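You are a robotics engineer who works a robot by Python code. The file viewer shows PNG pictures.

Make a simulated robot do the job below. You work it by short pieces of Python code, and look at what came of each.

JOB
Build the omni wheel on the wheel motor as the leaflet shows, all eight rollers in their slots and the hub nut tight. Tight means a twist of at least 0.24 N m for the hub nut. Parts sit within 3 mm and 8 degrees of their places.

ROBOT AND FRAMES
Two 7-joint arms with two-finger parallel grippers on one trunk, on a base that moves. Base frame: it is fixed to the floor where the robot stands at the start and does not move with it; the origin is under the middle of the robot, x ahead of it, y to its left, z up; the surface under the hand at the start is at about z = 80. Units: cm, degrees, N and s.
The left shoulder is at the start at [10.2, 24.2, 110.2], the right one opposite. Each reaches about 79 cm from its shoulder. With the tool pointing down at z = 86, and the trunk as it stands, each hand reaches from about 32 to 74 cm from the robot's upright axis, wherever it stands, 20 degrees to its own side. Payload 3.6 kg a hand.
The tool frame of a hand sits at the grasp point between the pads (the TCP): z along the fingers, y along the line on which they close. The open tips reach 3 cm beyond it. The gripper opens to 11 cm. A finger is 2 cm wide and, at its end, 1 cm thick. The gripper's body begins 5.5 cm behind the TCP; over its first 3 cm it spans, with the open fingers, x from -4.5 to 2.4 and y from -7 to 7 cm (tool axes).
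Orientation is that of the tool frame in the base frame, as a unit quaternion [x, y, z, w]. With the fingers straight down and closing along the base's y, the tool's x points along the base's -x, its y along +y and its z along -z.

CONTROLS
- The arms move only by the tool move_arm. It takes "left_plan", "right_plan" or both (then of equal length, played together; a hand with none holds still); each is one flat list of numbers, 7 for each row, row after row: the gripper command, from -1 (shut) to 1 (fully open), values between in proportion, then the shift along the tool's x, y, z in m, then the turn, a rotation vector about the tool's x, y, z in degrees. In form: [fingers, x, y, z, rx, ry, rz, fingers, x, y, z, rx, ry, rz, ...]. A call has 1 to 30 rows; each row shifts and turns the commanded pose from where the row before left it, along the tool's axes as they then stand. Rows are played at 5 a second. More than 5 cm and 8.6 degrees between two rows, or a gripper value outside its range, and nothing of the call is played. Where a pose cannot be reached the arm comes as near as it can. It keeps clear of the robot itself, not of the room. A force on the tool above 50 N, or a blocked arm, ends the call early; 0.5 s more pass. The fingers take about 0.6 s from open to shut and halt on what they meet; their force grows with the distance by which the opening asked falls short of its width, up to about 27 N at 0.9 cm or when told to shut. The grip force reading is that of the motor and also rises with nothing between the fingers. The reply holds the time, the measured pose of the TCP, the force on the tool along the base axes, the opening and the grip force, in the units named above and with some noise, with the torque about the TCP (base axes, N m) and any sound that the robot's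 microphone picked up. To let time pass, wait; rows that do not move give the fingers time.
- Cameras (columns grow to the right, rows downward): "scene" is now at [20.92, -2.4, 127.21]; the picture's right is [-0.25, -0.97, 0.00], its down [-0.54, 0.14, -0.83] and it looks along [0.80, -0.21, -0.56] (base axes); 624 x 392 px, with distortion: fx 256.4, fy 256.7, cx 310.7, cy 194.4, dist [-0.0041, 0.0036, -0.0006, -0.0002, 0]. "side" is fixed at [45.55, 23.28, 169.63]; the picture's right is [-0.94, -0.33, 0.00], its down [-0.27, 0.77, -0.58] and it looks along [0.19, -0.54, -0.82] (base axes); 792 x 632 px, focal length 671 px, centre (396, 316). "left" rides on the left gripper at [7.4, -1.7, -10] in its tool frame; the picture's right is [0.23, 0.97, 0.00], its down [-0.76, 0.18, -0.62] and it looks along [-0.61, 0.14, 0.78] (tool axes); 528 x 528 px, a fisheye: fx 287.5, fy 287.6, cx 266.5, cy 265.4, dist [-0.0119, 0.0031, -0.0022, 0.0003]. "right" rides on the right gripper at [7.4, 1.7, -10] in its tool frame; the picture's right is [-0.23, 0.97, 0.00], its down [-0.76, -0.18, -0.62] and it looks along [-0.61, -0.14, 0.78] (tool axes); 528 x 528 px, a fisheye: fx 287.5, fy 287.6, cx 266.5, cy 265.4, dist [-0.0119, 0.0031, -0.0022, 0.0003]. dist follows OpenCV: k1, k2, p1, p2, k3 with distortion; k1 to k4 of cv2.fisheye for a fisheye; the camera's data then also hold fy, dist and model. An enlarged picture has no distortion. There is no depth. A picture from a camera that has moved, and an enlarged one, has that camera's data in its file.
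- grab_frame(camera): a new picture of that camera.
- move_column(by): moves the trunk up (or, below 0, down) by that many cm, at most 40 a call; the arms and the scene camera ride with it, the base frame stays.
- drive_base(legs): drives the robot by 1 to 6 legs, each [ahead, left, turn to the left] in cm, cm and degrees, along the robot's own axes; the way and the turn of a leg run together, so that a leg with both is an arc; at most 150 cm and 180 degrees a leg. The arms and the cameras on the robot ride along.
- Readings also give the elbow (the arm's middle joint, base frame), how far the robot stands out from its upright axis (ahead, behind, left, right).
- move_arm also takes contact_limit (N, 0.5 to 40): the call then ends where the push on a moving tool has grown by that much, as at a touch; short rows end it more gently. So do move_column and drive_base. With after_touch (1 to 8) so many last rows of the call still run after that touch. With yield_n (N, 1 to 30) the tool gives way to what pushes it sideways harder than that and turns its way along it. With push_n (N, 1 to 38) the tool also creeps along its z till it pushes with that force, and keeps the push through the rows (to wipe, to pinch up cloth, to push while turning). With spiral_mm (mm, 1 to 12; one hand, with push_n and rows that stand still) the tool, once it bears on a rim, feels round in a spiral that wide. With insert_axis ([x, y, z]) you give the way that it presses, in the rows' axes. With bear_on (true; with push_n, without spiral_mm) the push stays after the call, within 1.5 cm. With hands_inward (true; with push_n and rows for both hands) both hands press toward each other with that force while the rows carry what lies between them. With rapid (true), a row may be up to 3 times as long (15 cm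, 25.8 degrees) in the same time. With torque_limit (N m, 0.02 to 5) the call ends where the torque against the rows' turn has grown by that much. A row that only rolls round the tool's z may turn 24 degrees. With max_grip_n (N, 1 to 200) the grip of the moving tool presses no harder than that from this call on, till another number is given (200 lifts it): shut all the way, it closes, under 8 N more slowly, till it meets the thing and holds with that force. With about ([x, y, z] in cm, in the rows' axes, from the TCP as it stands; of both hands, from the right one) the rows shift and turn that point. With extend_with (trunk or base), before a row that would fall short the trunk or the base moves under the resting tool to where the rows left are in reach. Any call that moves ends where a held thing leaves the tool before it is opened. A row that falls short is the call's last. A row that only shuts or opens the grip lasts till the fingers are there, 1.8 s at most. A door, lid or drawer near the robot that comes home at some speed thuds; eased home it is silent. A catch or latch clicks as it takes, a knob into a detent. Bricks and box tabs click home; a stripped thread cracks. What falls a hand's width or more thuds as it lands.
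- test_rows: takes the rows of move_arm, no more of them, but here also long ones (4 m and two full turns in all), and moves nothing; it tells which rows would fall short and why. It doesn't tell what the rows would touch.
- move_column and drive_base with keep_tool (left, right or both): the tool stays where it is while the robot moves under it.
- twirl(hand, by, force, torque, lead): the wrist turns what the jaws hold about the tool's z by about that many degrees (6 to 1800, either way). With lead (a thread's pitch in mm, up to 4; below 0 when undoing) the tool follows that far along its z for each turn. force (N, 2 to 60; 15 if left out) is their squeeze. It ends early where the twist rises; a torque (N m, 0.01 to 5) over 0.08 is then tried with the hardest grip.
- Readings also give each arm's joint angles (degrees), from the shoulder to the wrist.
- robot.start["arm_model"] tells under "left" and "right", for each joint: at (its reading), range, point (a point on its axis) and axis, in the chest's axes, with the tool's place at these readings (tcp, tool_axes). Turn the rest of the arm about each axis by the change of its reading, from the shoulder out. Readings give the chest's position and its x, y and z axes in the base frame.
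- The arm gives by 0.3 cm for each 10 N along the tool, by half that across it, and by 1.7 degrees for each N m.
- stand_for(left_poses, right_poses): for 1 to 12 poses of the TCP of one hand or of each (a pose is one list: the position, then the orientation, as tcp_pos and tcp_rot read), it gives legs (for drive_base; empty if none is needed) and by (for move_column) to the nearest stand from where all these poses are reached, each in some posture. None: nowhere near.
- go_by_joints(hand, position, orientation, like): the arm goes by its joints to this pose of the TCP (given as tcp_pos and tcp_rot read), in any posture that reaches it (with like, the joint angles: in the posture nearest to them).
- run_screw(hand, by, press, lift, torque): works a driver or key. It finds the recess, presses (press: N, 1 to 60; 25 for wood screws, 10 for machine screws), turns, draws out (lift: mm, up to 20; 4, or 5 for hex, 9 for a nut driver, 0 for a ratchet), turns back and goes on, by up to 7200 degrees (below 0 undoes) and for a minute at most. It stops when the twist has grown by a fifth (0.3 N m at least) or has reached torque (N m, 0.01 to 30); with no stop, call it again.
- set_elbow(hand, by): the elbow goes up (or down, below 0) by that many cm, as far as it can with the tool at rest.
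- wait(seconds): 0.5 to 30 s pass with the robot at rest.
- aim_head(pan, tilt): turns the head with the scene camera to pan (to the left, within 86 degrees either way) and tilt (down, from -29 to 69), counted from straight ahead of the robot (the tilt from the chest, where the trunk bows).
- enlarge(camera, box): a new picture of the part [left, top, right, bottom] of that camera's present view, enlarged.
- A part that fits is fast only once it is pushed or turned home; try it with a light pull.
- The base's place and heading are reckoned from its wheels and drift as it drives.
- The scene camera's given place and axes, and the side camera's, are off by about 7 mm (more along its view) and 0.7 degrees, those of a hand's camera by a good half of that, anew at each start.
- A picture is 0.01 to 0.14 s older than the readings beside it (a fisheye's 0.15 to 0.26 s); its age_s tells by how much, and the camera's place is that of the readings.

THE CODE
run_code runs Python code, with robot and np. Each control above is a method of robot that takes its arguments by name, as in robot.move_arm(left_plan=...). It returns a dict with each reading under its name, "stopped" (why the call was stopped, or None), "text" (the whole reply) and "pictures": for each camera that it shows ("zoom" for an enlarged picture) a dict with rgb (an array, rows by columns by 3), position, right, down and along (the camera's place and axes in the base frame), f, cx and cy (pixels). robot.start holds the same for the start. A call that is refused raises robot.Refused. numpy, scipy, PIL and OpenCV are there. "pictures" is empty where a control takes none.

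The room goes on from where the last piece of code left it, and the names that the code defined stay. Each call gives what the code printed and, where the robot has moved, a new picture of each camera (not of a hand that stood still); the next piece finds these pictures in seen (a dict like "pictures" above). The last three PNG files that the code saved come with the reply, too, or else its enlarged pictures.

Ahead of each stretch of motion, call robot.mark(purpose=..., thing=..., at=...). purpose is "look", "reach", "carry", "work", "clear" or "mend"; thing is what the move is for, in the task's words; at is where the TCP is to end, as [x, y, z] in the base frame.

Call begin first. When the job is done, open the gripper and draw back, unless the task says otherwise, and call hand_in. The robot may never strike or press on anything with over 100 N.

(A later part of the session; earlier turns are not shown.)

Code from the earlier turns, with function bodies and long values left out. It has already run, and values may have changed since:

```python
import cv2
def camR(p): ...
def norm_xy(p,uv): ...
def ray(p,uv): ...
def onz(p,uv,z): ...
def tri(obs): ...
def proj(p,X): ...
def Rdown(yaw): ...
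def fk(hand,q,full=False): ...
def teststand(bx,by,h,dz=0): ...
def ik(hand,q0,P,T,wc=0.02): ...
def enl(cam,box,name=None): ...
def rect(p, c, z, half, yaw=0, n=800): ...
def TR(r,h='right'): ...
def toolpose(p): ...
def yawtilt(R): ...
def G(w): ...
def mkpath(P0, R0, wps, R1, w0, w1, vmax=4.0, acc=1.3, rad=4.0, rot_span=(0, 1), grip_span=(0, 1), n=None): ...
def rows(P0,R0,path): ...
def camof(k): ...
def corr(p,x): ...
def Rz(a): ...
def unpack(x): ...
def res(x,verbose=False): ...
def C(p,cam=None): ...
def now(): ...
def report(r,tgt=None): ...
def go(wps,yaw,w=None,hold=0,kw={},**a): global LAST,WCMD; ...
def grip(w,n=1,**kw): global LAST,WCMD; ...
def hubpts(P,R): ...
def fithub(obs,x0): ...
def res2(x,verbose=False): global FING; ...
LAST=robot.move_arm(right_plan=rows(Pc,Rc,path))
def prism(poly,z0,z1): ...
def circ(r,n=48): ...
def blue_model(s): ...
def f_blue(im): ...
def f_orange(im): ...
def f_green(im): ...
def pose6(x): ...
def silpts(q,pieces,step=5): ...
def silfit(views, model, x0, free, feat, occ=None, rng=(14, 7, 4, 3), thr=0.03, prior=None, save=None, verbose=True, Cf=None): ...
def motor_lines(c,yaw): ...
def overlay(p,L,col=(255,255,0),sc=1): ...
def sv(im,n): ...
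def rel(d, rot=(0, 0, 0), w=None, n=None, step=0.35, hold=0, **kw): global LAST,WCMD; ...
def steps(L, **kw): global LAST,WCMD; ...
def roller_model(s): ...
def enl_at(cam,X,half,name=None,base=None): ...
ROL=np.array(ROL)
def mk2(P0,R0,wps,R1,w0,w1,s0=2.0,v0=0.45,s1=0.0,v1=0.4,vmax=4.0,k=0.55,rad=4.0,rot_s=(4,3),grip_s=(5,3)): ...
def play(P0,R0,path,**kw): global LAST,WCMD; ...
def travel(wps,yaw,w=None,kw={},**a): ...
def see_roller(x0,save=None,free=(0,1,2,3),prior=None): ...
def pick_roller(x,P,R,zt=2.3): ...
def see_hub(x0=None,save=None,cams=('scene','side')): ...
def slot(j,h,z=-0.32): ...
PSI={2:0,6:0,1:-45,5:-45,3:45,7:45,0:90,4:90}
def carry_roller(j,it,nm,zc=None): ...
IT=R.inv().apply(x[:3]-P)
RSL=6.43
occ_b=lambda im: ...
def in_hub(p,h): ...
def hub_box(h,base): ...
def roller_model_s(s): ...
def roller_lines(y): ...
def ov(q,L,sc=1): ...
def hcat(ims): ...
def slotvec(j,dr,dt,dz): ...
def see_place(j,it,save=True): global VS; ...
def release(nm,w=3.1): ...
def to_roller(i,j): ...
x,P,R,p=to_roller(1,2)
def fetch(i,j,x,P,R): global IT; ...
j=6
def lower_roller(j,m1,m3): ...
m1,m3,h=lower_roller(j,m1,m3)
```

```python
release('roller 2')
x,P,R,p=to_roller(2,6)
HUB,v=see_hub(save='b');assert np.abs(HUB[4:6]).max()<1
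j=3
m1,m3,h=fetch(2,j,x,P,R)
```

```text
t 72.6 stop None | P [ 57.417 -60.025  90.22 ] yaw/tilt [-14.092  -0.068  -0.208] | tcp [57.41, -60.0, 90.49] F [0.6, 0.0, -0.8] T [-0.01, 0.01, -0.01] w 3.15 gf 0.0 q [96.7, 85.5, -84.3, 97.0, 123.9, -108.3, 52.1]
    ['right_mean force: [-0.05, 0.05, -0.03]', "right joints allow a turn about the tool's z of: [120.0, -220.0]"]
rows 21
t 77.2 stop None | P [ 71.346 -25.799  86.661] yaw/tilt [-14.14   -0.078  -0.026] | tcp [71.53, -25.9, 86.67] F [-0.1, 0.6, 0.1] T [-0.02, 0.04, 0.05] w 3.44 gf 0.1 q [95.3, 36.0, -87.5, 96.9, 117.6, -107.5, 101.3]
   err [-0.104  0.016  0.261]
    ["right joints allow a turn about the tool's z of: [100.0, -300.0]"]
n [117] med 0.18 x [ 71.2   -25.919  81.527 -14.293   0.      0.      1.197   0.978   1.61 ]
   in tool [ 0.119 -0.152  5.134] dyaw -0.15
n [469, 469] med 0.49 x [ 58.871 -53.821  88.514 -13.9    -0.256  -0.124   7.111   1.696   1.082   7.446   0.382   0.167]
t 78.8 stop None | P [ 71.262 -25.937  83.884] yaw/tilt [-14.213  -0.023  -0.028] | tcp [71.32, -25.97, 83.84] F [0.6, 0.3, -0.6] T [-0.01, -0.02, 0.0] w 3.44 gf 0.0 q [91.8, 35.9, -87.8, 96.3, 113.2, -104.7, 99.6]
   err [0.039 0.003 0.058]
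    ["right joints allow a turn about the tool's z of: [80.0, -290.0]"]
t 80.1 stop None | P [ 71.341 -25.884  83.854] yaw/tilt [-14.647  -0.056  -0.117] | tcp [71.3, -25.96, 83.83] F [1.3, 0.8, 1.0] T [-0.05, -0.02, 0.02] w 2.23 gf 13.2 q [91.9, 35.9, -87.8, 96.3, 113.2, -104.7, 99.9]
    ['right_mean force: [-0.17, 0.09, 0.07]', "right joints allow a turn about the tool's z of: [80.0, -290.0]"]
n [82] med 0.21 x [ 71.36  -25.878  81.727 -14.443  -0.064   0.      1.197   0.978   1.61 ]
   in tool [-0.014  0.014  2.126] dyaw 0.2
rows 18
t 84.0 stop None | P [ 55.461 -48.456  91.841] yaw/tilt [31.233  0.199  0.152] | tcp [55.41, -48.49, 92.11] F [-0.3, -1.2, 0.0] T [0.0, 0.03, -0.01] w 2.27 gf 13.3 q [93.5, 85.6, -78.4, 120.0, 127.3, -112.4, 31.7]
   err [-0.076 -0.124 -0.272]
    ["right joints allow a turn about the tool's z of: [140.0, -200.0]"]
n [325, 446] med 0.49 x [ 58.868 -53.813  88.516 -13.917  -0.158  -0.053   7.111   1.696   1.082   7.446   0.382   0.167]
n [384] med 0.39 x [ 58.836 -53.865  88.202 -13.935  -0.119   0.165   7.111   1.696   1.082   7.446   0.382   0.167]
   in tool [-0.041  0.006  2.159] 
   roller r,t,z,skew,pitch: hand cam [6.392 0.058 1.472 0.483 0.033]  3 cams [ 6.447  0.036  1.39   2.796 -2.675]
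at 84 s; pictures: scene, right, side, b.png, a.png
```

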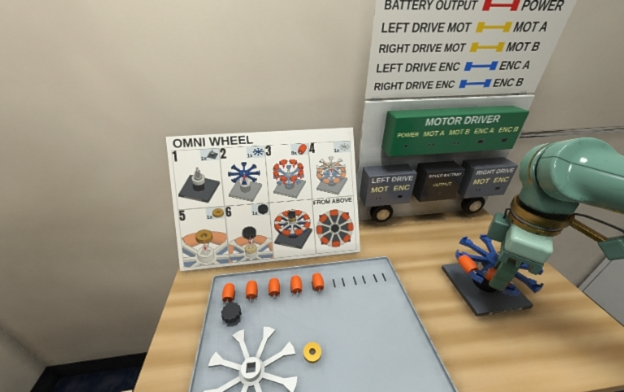

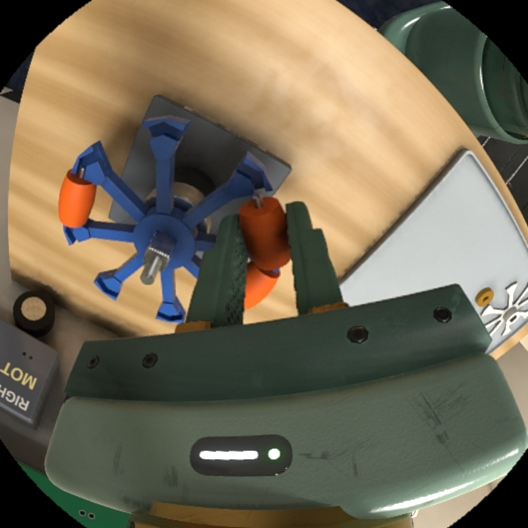

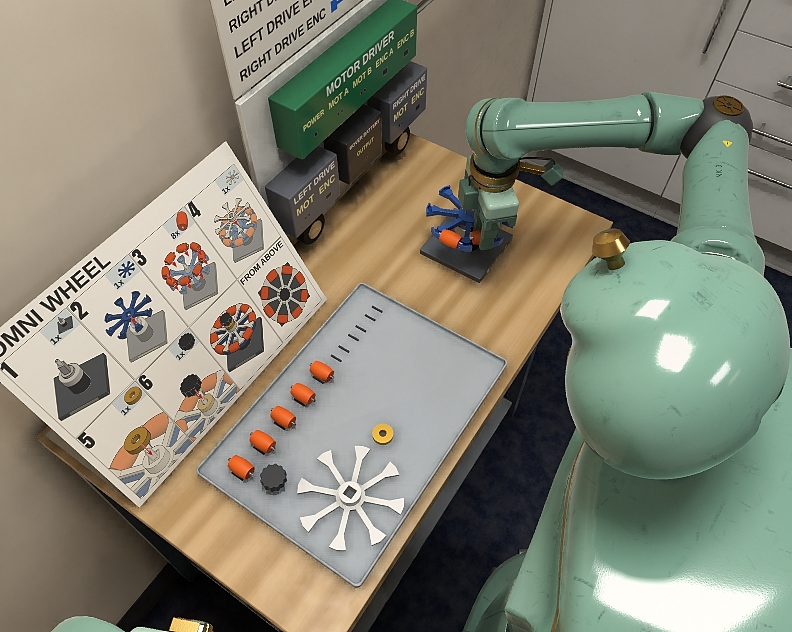

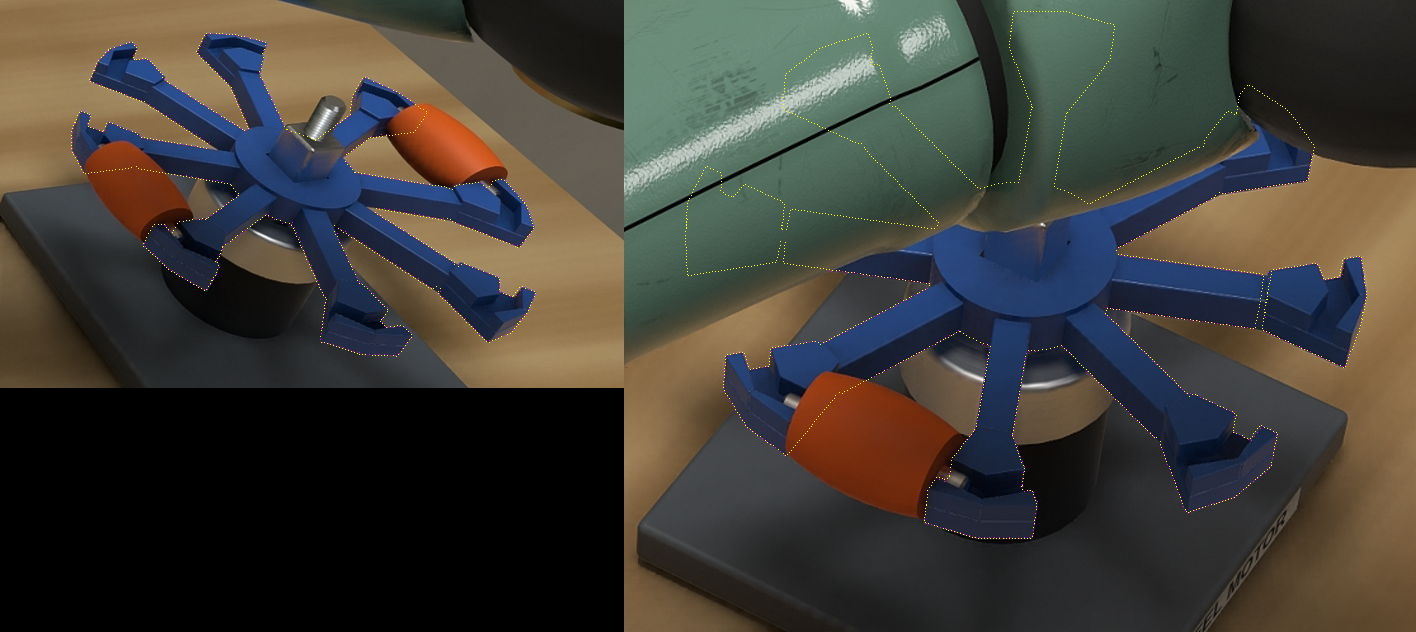

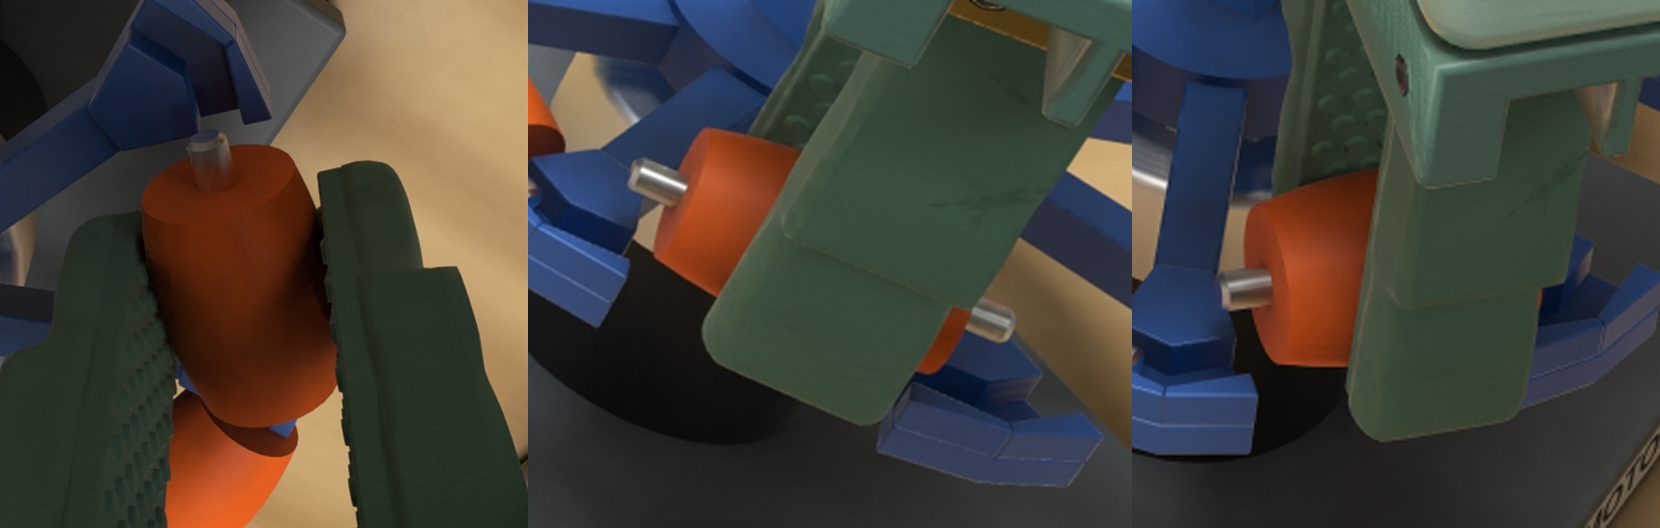

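```python
import inspect
def see_place(j,it,save=True):
    global VS
    base=robot.grab_frame(camera='right')['pictures']['right'];P,R=toolpose(base)
    X=P+R.apply(it);p=enl('right',[200,160,328,295])
    hf,v=see_hub()
    ph=enl('right',hub_box(hf,base))
    h=silfit([ph],blue_model,hf,range(6),f_blue,occ=occ_b)
    def sf(q):
        M=Rz(45*j+90).T;q['position']=M@q['position']
        for a in('right','down','along'):q[a]=M@q[a]
        return q
    Ph,Rh=pose6(h);a=Rz(45*j+90).T@Rh.T@(X-Ph)
    vs=[sf(in_hub(p,h))]
    y1=silfit(vs,roller_model_s,[*a,0,0,0,1],[0,1,2,3,4],f_orange,rng=(12,8,5,3),Cf=lambda q:q,verbose=False,prior={4:(0,.5)})
    for c,vv in zip(('scene','side'),v):
        h1=silfit([vv],blue_model,hf,[0,1],f_blue,occ=occ_b,rng=(4,3),verbose=False)
        vs.append(sf(in_hub(enl_at(c,X,3.5),h1)))
    y=silfit(vs,roller_model_s,y1,[0,1,2],f_orange,rng=(14,12,12),Cf=lambda q:q,verbose=False)
    VS=vs;f=lambda y:np.array([-y[1],y[0],y[2],y[3],y[4]])
    print('   in tool',R.inv().apply(Ph+Rh@Rz(45*j+90)@y1[:3]-P),'\n   roller r,t,z,skew,pitch: hand cam',f(y1),' 3 cams',f(y))
    if save: sv(hcat([vs[0]['rgb'],cv2.resize(vs[1]['rgb'][:,90:534],(604,528)),cv2.resize(vs[2]['rgb'][:,80:712],(528,528))]),'a')
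    return f(y1),f(y),h
m1,m3,h=see_place(j,IT)
m1,m3,h=lower_roller(j,m1,m3)
```

```text
n [327, 449] med 0.5 x [ 58.867 -53.812  88.517 -13.914  -0.163  -0.055   7.111   1.696   1.082   7.446   0.382   0.167]
n [386] med 0.4 x [ 58.836 -53.865  88.201 -13.935  -0.127   0.164   7.111   1.696   1.082   7.446   0.382   0.167]
   in tool [-0.045  0.005  2.17 ] 
   roller r,t,z,skew,pitch: hand cam [ 6.391  0.052  1.462  0.522 -0.047]  3 cams [ 6.411  0.064  1.452  0.522 -0.047]
t 85.5 stop None | P [ 55.436 -48.428  90.901] yaw/tilt [30.744  0.174  0.319] | tcp [55.52, -48.36, 91.0] F [-0.1, 0.5, -0.2] T [0.01, 0.02, -0.01] w 2.27 gf 12.6 q [92.2, 85.3, -78.9, 120.1, 125.3, -110.3, 31.3]
   err [-0.064 -0.025  0.066]
    ["right joints allow a turn about the tool's z of: [140.0, -200.0]"]
n [310, 422] med 0.5 x [ 58.866 -53.803  88.533 -13.929  -0.077  -0.098   7.111   1.696   1.082   7.446   0.382   0.167]
n [379] med 0.46 x [ 58.828 -53.985  88.379 -13.918  -0.132   0.201   7.111   1.696   1.082   7.446   0.382   0.167]
   in tool [-0.043  0.006  2.159] 
   roller r,t,z,skew,pitch: hand cam [ 6.531 -0.009  0.351 -0.155 -0.032]  3 cams [ 6.527 -0.044  0.309 -0.155 -0.032]
t 86.5 stop None | P [ 55.541 -48.456  90.488] yaw/tilt [30.836  0.123  0.319] | tcp [55.62, -48.48, 90.36] F [-0.8, 0.5, 0.3] T [0.0, 0.03, -0.02] w 2.27 gf 13.3 q [91.4, 85.2, -79.2, 119.7, 124.0, -109.0, 30.6]
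   err [0.076 0.046 0.137]
    ["right joints allow a turn about the tool's z of: [140.0, -200.0]"]
n [288, 412] med 0.5 x [ 58.869 -53.818  88.524 -14.04   -0.09   -0.098   7.111   1.696   1.082   7.446   0.382   0.167]
n [367] med 0.46 x [ 58.818 -53.899  88.404 -13.896  -0.146   0.17    7.111   1.696   1.082   7.446   0.382   0.167]
   in tool [-0.035  0.009  2.145] 
   roller r,t,z,skew,pitch: hand cam [ 6.375 -0.042 -0.069  0.024 -0.096]  3 cams [ 6.383 -0.008 -0.033  0.024 -0.096]
at 87 s; pictures: scene, right, side, a.png
```

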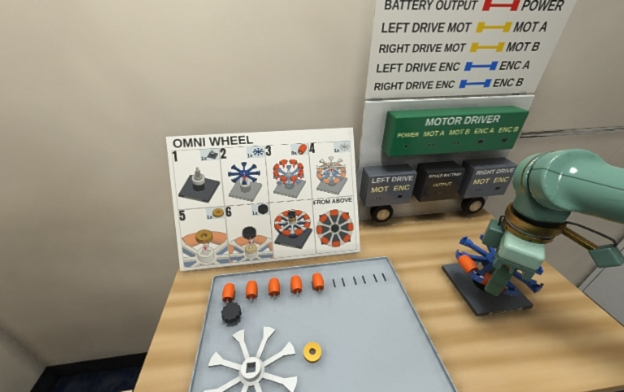

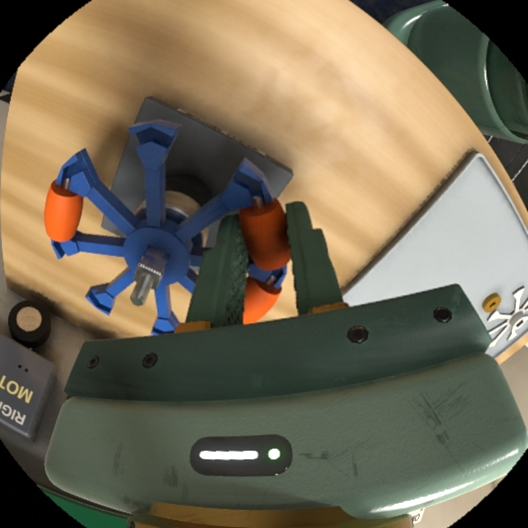

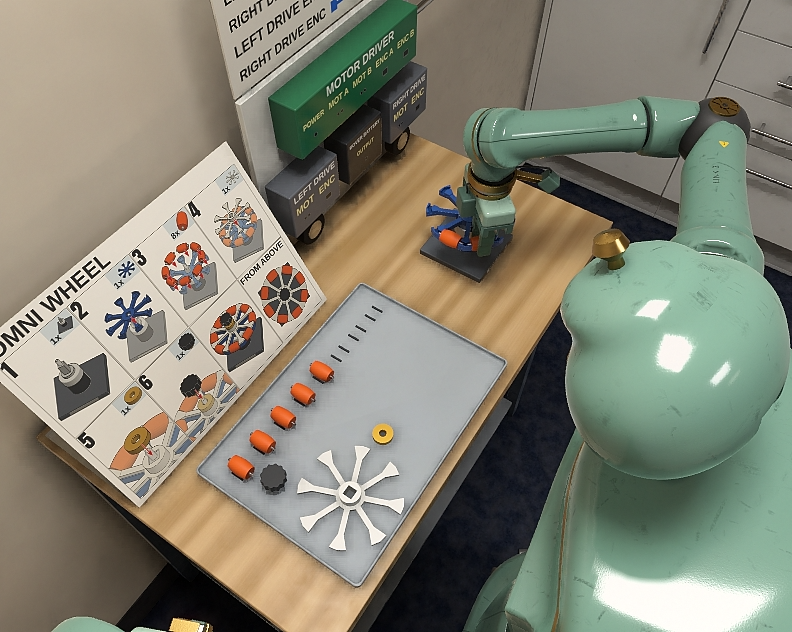

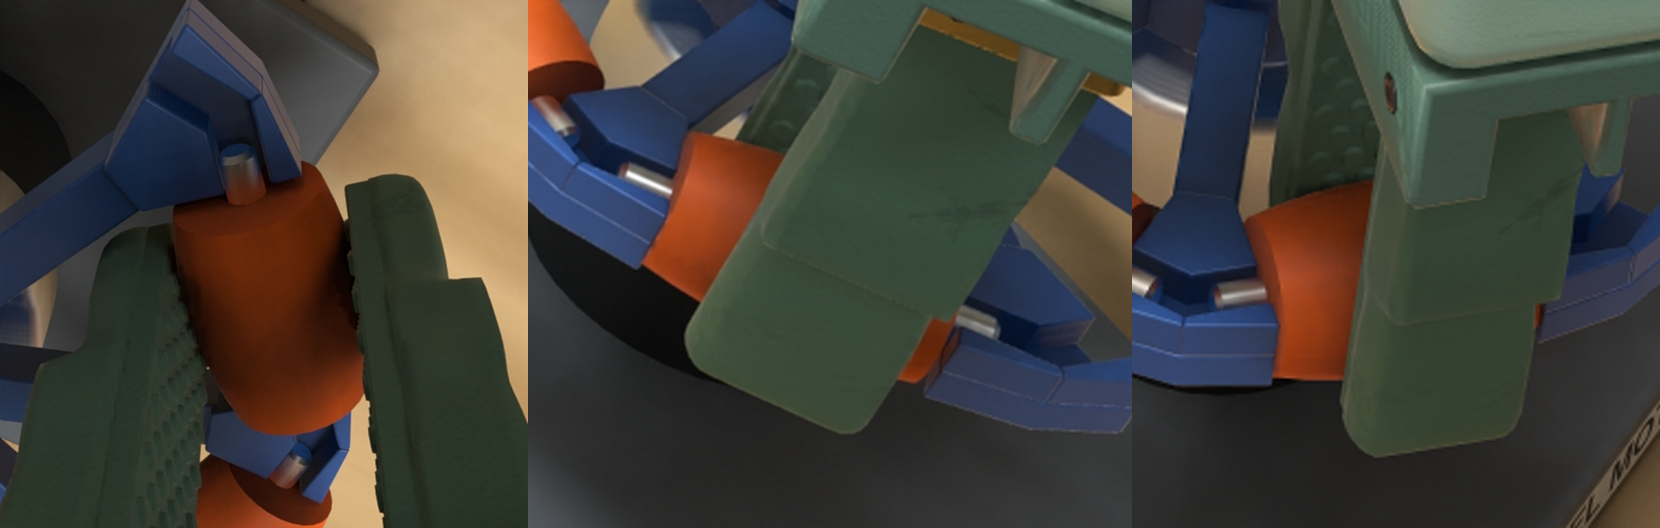

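```python
def lower_roller(j,m1,m3):
    assert np.abs(m1[:3]-m3[:3]).max()<.33
    m=.35*m1+.65*m3;sk=float(np.clip(-m1[3],-2,2))*.7;dz=(0.5-m[2])
    lat=slotvec(j,RSL-m[0],-m[1],0)*.85
    L=[(lat+[0,0,-.12],[0,0,sk]),([0,0,-.18],)]+[([0,0,(dz+.3)/3],)]*3
    r=steps(L,contact_limit=2.5);assert r['stopped'] is None
    m1,m3,h=see_place(j,IT);m=.5*m1+.5*m3
    assert abs(m[0]-RSL)<.2 and abs(m[1])<.15 and np.abs(h[4:6]).max()<1.0
    dz=-.27-m[2]
    r=steps([(slotvec(j,(RSL-m[0])*.6,-m[1]*.5,dz*.2),),([0,0,dz*.4],),([0,0,dz*.4],)],contact_limit=2.5)
    return see_place(j,IT)
release('roller 3')
x,P,R,p=to_roller(3,3)
HUB,v=see_hub(save='b');assert np.abs(HUB[4:6]).max()<1
j=7
m1,m3,h=fetch(3,j,x,P,R)
```

```text
t 87.2 stop None | P [ 55.49  -48.682  90.413] yaw/tilt [30.819  0.134  0.244] | tcp [55.51, -48.63, 90.42] F [1.2, -0.8, 0.7] T [0.0, -0.03, 0.01] w 3.14 gf 0.1 q [91.4, 85.3, -79.2, 119.7, 124.1, -109.0, 30.4]
    ['right_mean force: [-0.35, 0.28, 0.13]', "right joints allow a turn about the tool's z of: [140.0, -200.0]"]
rows 20
t 91.5 stop None | P [ 72.625 -20.916  86.52 ] yaw/tilt [-14.418  -0.054  -0.226] | tcp [72.76, -21.06, 86.36] F [0.0, -0.6, -0.2] T [-0.01, 0.0, 0.01] w 3.45 gf 0.1 q [96.8, 27.9, -89.6, 92.5, 117.6, -106.3, 104.6]
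   err [0.023 0.422 0.12 ]
    ["right joints allow a turn about the tool's z of: [100.0, -300.0]"]
n [116] med 0.18 x [ 72.416 -21.338  81.27  -14.461   0.      0.      1.197   0.978   1.61 ]
   in tool [ 0.107 -0.442  5.251] dyaw -0.04
n [449, 306] med 0.49 x [ 58.866 -53.813  88.534 -14.091  -0.196  -0.14    7.111   1.696   1.082   7.446   0.382   0.167]
t 93.2 stop None | P [ 72.311 -21.628  83.485] yaw/tilt [-14.46   -0.103  -0.209] | tcp [72.35, -21.73, 83.56] F [0.4, 0.3, -0.2] T [-0.03, -0.02, -0.02] w 3.45 gf 0.1 q [92.3, 28.6, -88.7, 92.2, 112.9, -104.6, 102.9]
   err [-0.129 -0.277 -0.086]
    ["right joints allow a turn about the tool's z of: [100.0, -290.0]"]
t 94.0 stop None | P [ 72.557 -21.544  83.561] yaw/tilt [-14.569  -0.18    0.001] | tcp [72.42, -21.45, 83.42] F [2.6, 2.7, 0.2] T [0.07, -0.05, -0.06] w 2.34 gf 10.4 q [92.3, 28.5, -88.6, 92.2, 112.8, -104.4, 103.0]
    ['right_mean force: [1.62, 1.34, 0.24]', "right joints allow a turn about the tool's z of: [100.0, -290.0]"]
n [85] med 0.17 x [ 72.51  -21.511  81.811 -14.777  -0.444   0.      1.197   0.978   1.61 ]
   in tool [0.059 0.019 1.75 ] dyaw -0.21
Traceback (most recent call last):
  File "code48", line 17, in <module>
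    m1,m3,h=fetch(3,j,x,P,R)
            ~~~~~^^^^^^^^^^^
  File "code44", line 6, in fetch
    assert 2.1<LAST['right_gripper_width']<2.5 and np.abs(IT-[0,0,2.33]).max()<.3
           ^^^^^^^^^^^^^^^^^^^^^^^^^^^^^^^^^^^^^^^^^^^^^^^^^^^^^^^^^^^^^^^^^^^^^^
AssertionError
at 94 s; pictures: scene, right, side, b.png
```

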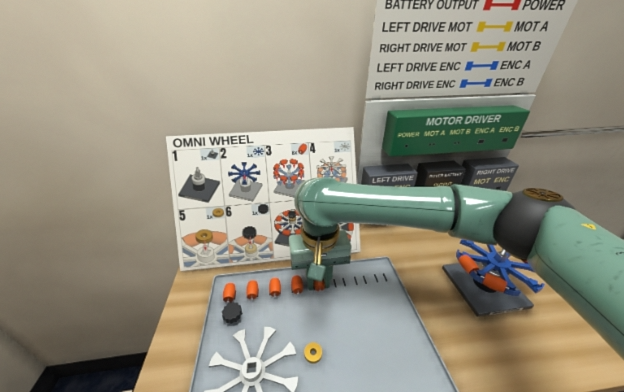

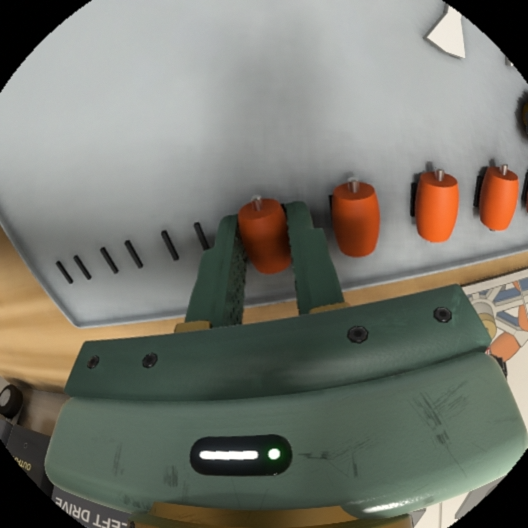

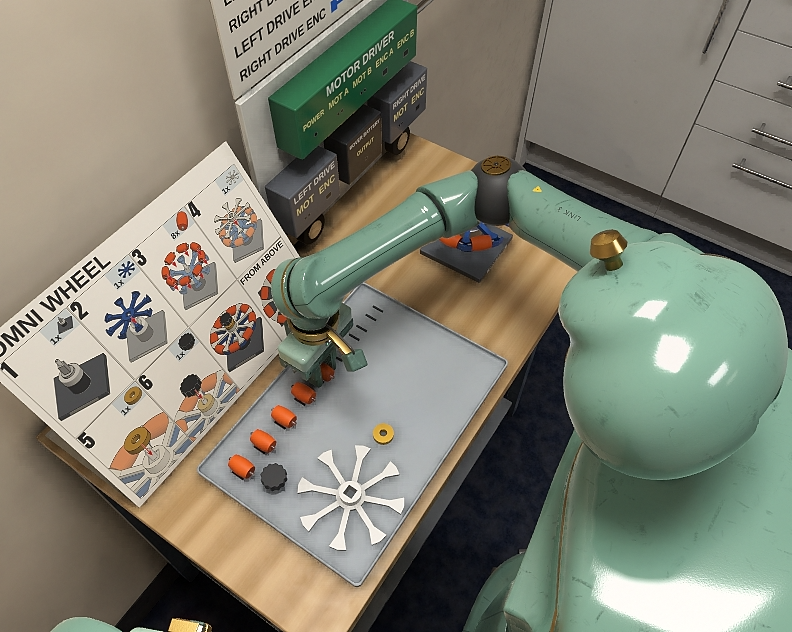

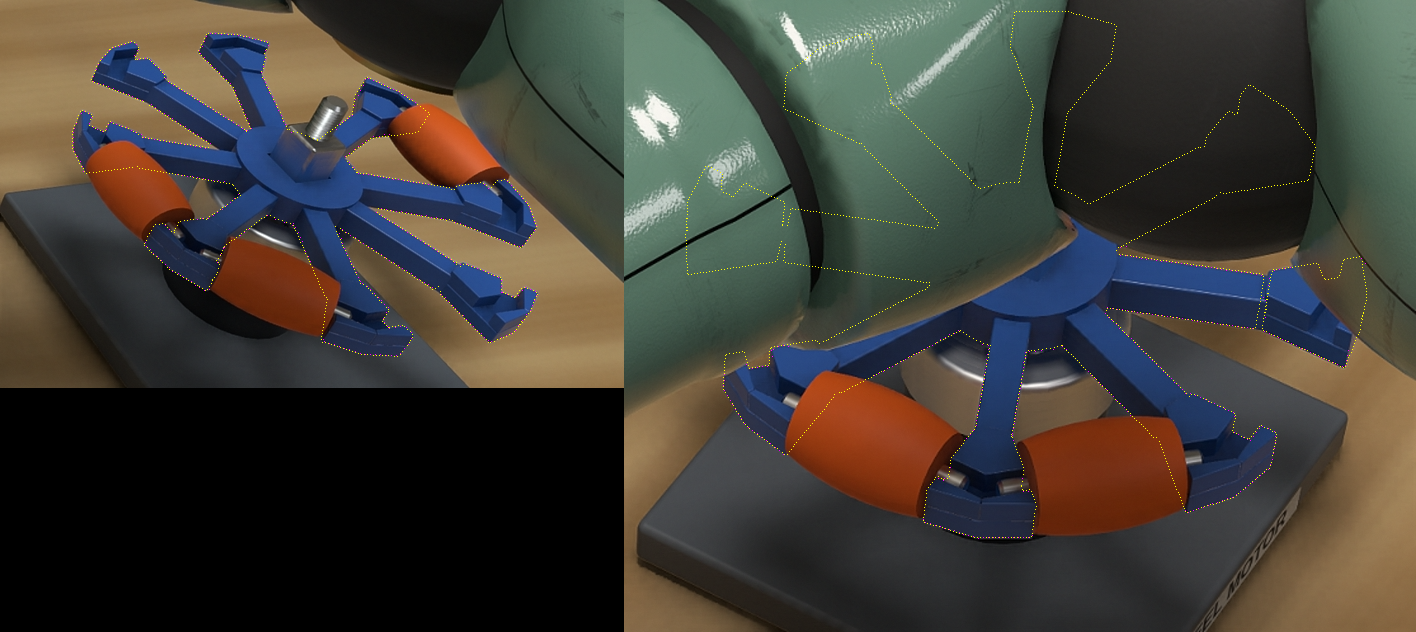

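```python
p=enl('right',[200,160,328,295],'a');p2=enl('side',[300,350,350,400],'b')
q=C(seen['right'],'right');print([onz(q,u,80.55)@Rz(-14.3) for u in [(106,260),(113,258),(131,254),(138,252)]])
print(LAST['right_elbow'])
```

```text
[array([ 75.465, -13.505,  80.55 ]), array([ 75.457, -12.88 ,  80.55 ]), array([ 75.508, -11.423,  80.55 ]), array([ 75.494, -10.873,  80.55 ])]
[53.83, -43.51, 105.06]
at 94 s; pictures: a.png, b.png
```

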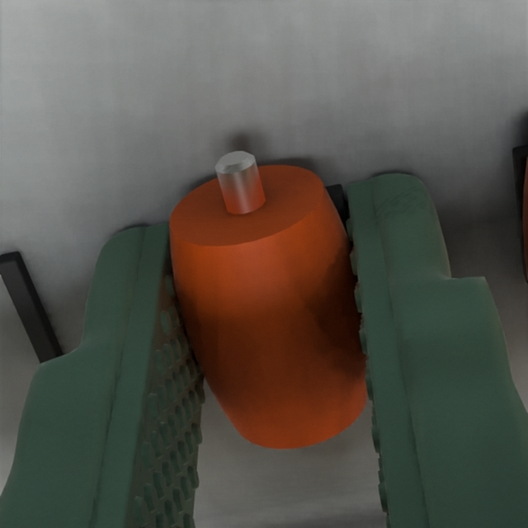

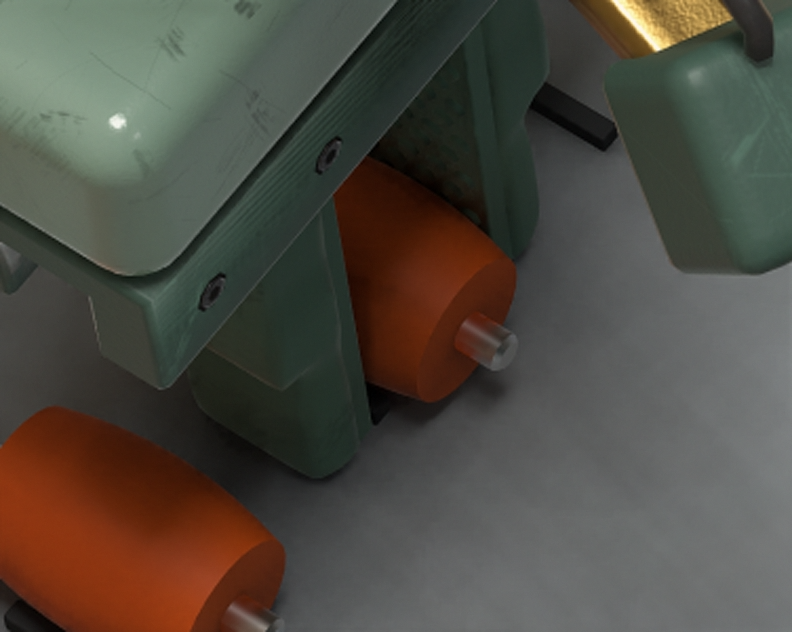

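```python
P,R=now();robot.mark(purpose='mend',thing='roller 4',at=[float(P[0]),float(P[1]),84.0])
steps([([0,0,0],None,3.1),([0.02,.06,.25],),([0.02,.06,.25],)])
grip(0)
x,P,R,p=see_roller(ROL[3],'a',free=(0,1,2,3,4));IT=R.inv().apply(x[:3]-P)
```

```text
t 95.1 stop None | P [ 72.544 -21.537  83.947] yaw/tilt [-14.498  -0.248  -0.123] | tcp [72.53, -21.52, 83.85] F [-0.1, -0.1, 0.0] T [0.0, -0.01, 0.01] w 3.12 gf 0.0 q [92.8, 28.4, -88.6, 92.1, 113.5, -104.9, 103.2]
   err [-0.054 -0.113 -0.114]
    ["right joints allow a turn about the tool's z of: [100.0, -300.0]"]
t 96.0 stop None | P [ 72.544 -21.457  84.076] yaw/tilt [-14.433  -0.113  -0.052] | tcp [72.51, -21.5, 83.9] F [0.4, -0.3, 0.2] T [-0.02, -0.05, 0.0] w 2.25 gf 12.5 q [92.9, 28.4, -88.6, 92.1, 113.7, -104.9, 103.2]
    ['right_mean force: [0.03, 0.17, -0.08]', "right joints allow a turn about the tool's z of: [100.0, -300.0]"]
n [86] med 0.28 x [ 72.485 -21.424  81.744 -14.361   0.572   0.      1.197   0.978   1.61 ]
   in tool [0.071 0.018 2.332] dyaw 0.07
at 96 s; pictures: scene, right, side, a.png
```

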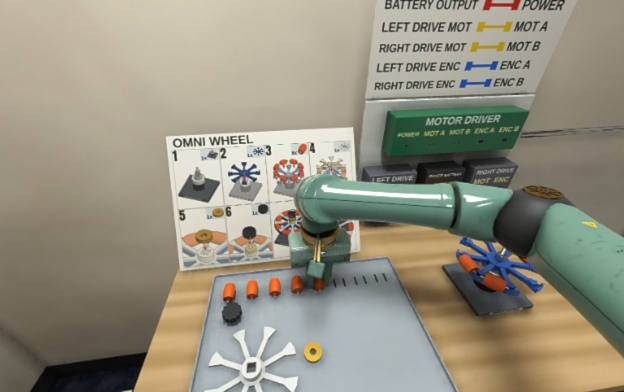

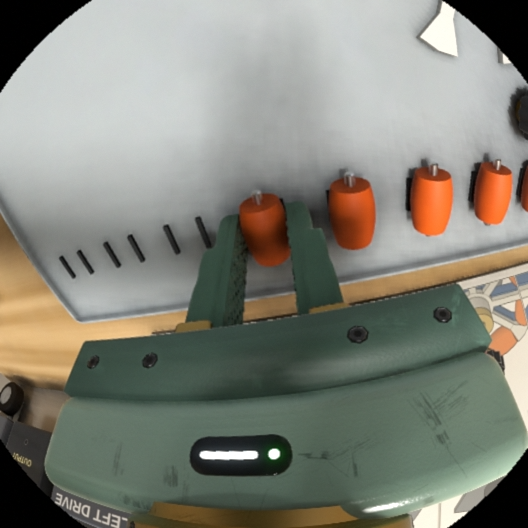

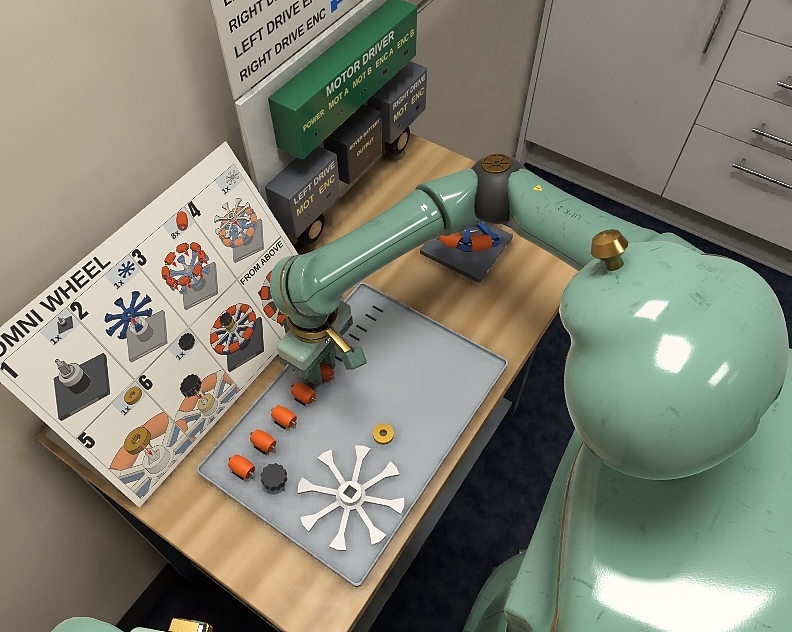

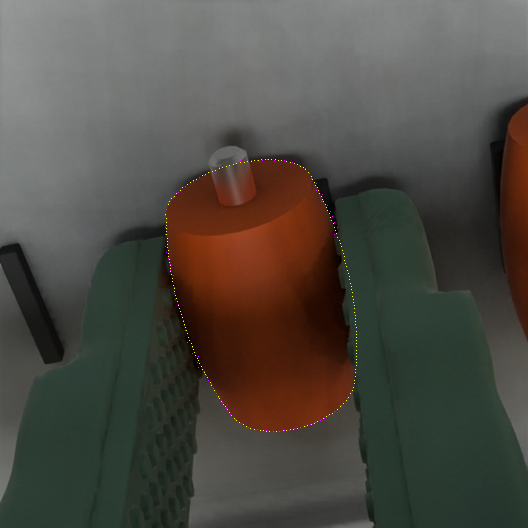

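```python
def carry_roller(j,it,nm,zc=None):
    P,R=now();yaw=HUB[3]+PSI[j];T=slot(j,HUB,1.6)-Rdown(yaw).apply(it)
    zc=zc or (97 if j in(1,2,3) else 98)
    robot.mark(purpose='carry',thing=nm,at=[float(T[0]),float(T[1]),float(T[2]-1.85)])
    return travel([[P[0],P[1],zc-2],[T[0],T[1],zc],T],yaw,s0=1.0,s1=0.6,v1=.33,rad=4,rot_s=(4.5,2.5))
def to_roller(i,j):
    P,R=now();robot.mark(purpose='reach',thing=f'roller {i+1}',at=[*map(float,ROL[i,:2]),83.9])
    zc=96.5 if j in(1,2,3) else 98
    travel([[P[0],P[1],zc],[*ROL[i,:2],zc-2.5],[*ROL[i,:2],86.3]],-14.3,w=3.6,s0=1.6,s1=.6,v1=.33,rad=3,grip_s=(4,15),rot_s=(4,3))
    return see_roller(ROL[i])
def fetch(i,j,x,P,R):
    global IT
    pick_roller(x,P,R,zt=2.45)
    x,P,R,p=see_roller(x,free=(0,1,2,3,4));IT=R.inv().apply(x[:3]-P)
    assert 2.1<LAST['right_gripper_width']<2.5 and np.abs(IT-[0,0,2.33]).max()<.3
    carry_roller(j,IT,f'roller {i+1}')
    return see_place(j,IT)
j=7
carry_roller(j,IT,'roller 4')
m1,m3,h=see_place(j,IT)
m1,m3,h=lower_roller(j,m1,m3)
```

```text
rows 23
t 100.9 stop None | P [ 62.232 -59.493  92.37 ] yaw/tilt [31.196  0.146 -0.033] | tcp [62.32, -59.51, 92.48] F [-0.2, -0.1, 0.6] T [-0.01, -0.02, -0.01] w 2.25 gf 12.8 q [88.3, 75.6, -69.1, 87.8, 126.2, -118.7, 12.1]
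   err [-0.002 -0.187 -0.12 ]
    ["right joints allow a turn about the tool's z of: [160.0, -190.0]"]
n [436, 748] med 0.26 x [ 58.86  -53.771  88.569 -14.017  -0.151   0.034   7.111   1.696   1.082   7.446   0.382   0.167]
n [457] med 0.51 x [ 58.668 -53.901  88.385 -14.132  -0.245   0.093   7.111   1.696   1.082   7.446   0.382   0.167]
   in tool [0.013 0.005 2.419] 
   roller r,t,z,skew,pitch: hand cam [ 6.623  0.178  1.56   0.688 -0.018]  3 cams [ 6.518  0.138  1.495  0.688 -0.018]
t 102.2 stop None | P [ 62.076 -59.469  91.352] yaw/tilt [30.751  0.17   0.079] | tcp [62.07, -59.47, 91.45] F [-0.1, 0.9, 0.0] T [-0.02, 0.03, 0.0] w 2.25 gf 13.3 q [87.0, 75.9, -69.3, 88.4, 125.0, -116.5, 11.7]
   err [ 0.009 -0.001 -0.001]
    ["right joints allow a turn about the tool's z of: [160.0, -190.0]"]
n [432, 731] med 0.26 x [ 58.861 -53.774  88.565 -14.021  -0.15    0.027   7.111   1.696   1.082   7.446   0.382   0.167]
n [421] med 0.49 x [ 58.699 -53.985  88.195 -14.07   -0.361   0.361   7.111   1.696   1.082   7.446   0.382   0.167]
   in tool [0.019 0.009 2.404] 
   roller r,t,z,skew,pitch: hand cam [6.423 0.061 0.767 0.256 0.08 ]  3 cams [6.414 0.047 0.781 0.256 0.08 ]
t 103.2 stop None | P [ 62.11  -59.267  90.417] yaw/tilt [30.59   0.128  0.089] | tcp [62.13, -59.36, 90.51] F [-0.3, 0.1, 1.7] T [0.02, 0.01, 0.02] w 2.25 gf 13.0 q [85.5, 75.9, -69.3, 88.2, 123.5, -114.4, 10.4]
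   err [0.053 0.221 0.11 ]
    ["right joints allow a turn about the tool's z of: [160.0, -210.0]"]
n [425, 709] med 0.26 x [ 58.861 -53.769  88.633 -14.019   1.253   1.754   7.111   1.696   1.082   7.446   0.382   0.167]
n [423] med 0.53 x [ 58.766 -53.785  88.242 -14.282  -0.536   0.525   7.111   1.696   1.082   7.446   0.382   0.167]
   in tool [0.013 0.007 2.407] 
   roller r,t,z,skew,pitch: hand cam [ 6.408  0.056 -0.213  0.405  0.182]  3 cams [ 6.4    0.052 -0.277  0.405  0.182]
at 103 s; pictures: scene, right, side, a.png
```

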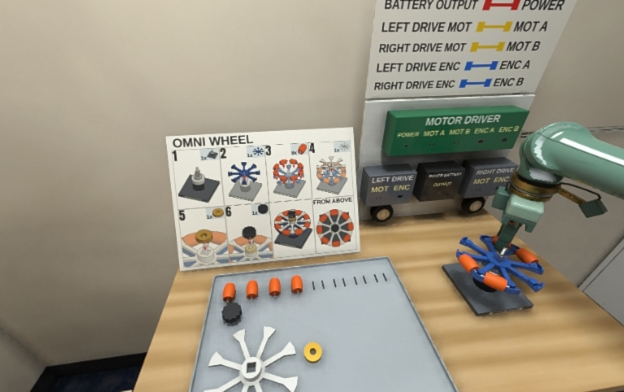

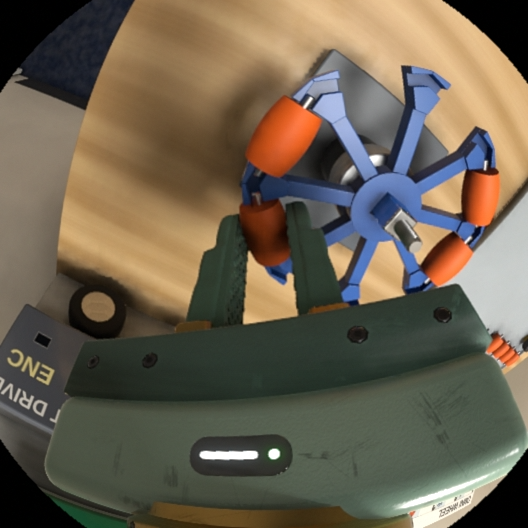

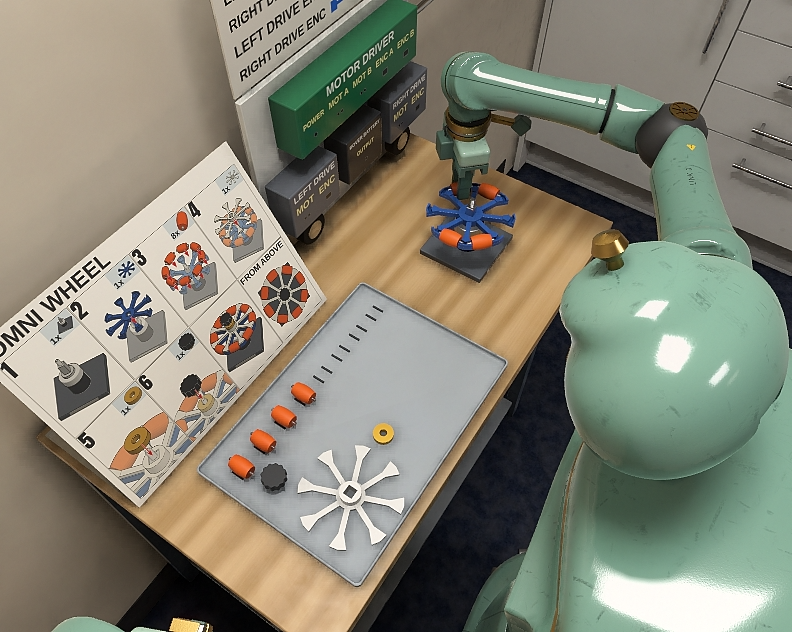

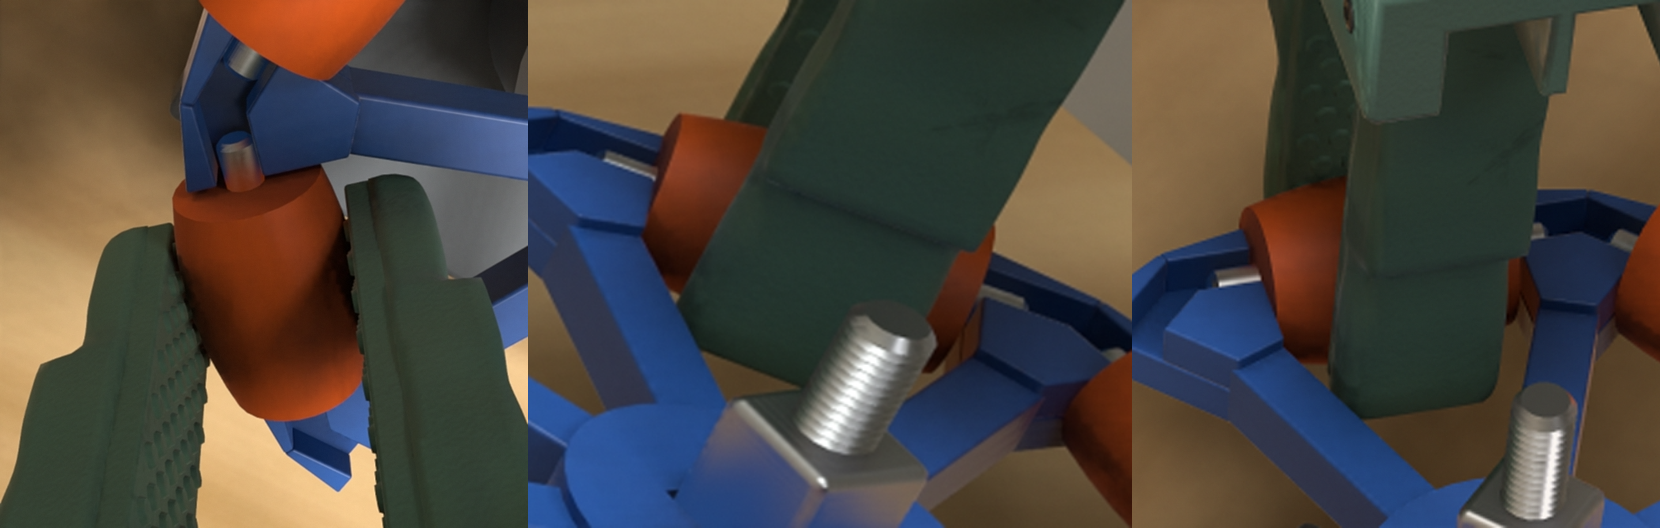

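```python
h,v=see_hub()
release('roller 4')
ROL[4:,:2]+=[-0.05,0.0]
x,P,R,p=to_roller(4,7)
h,v=see_hub(save='b')
```

```text
n [422, 706] med 0.26 x [ 58.861 -53.77   88.632 -14.012   1.248   1.761   7.111   1.696   1.082   7.446   0.382   0.167]
t 103.9 stop None | P [ 62.122 -59.248  90.372] yaw/tilt [30.59   0.172  0.088] | tcp [62.14, -59.34, 90.47] F [-0.3, 0.7, 0.1] T [-0.02, 0.0, 0.01] w 3.13 gf 0.1 q [85.5, 75.9, -69.4, 88.3, 123.5, -114.3, 10.4]
    ['right_mean force: [-0.04, 0.19, 0.54]', "right joints allow a turn about the tool's z of: [160.0, -210.0]"]
rows 25
t 109.2 stop None | P [ 73.678 -16.903  86.237] yaw/tilt [-14.154  -0.209  -0.044] | tcp [73.75, -17.06, 86.2] F [0.3, -0.5, -0.4] T [0.01, 0.0, 0.0] w 3.45 gf 0.0 q [96.8, 20.8, -89.9, 87.2, 117.3, -105.8, 106.1]
   err [-0.008 -0.053 -0.063]
    ["right joints allow a turn about the tool's z of: [100.0, -300.0]"]
n [116] med 0.18 x [ 73.659 -17.006  81.386 -14.472   0.      0.      1.197   0.978   1.61 ]
   in tool [ 0.011 -0.105  4.851] dyaw -0.32
n [311, 100] med 0.5 x [ 58.834 -53.798  88.544 -14.145  -0.106  -0.302   7.111   1.696   1.082   7.446   0.382   0.167]
at 109 s; pictures: scene, right, side, b.png
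```

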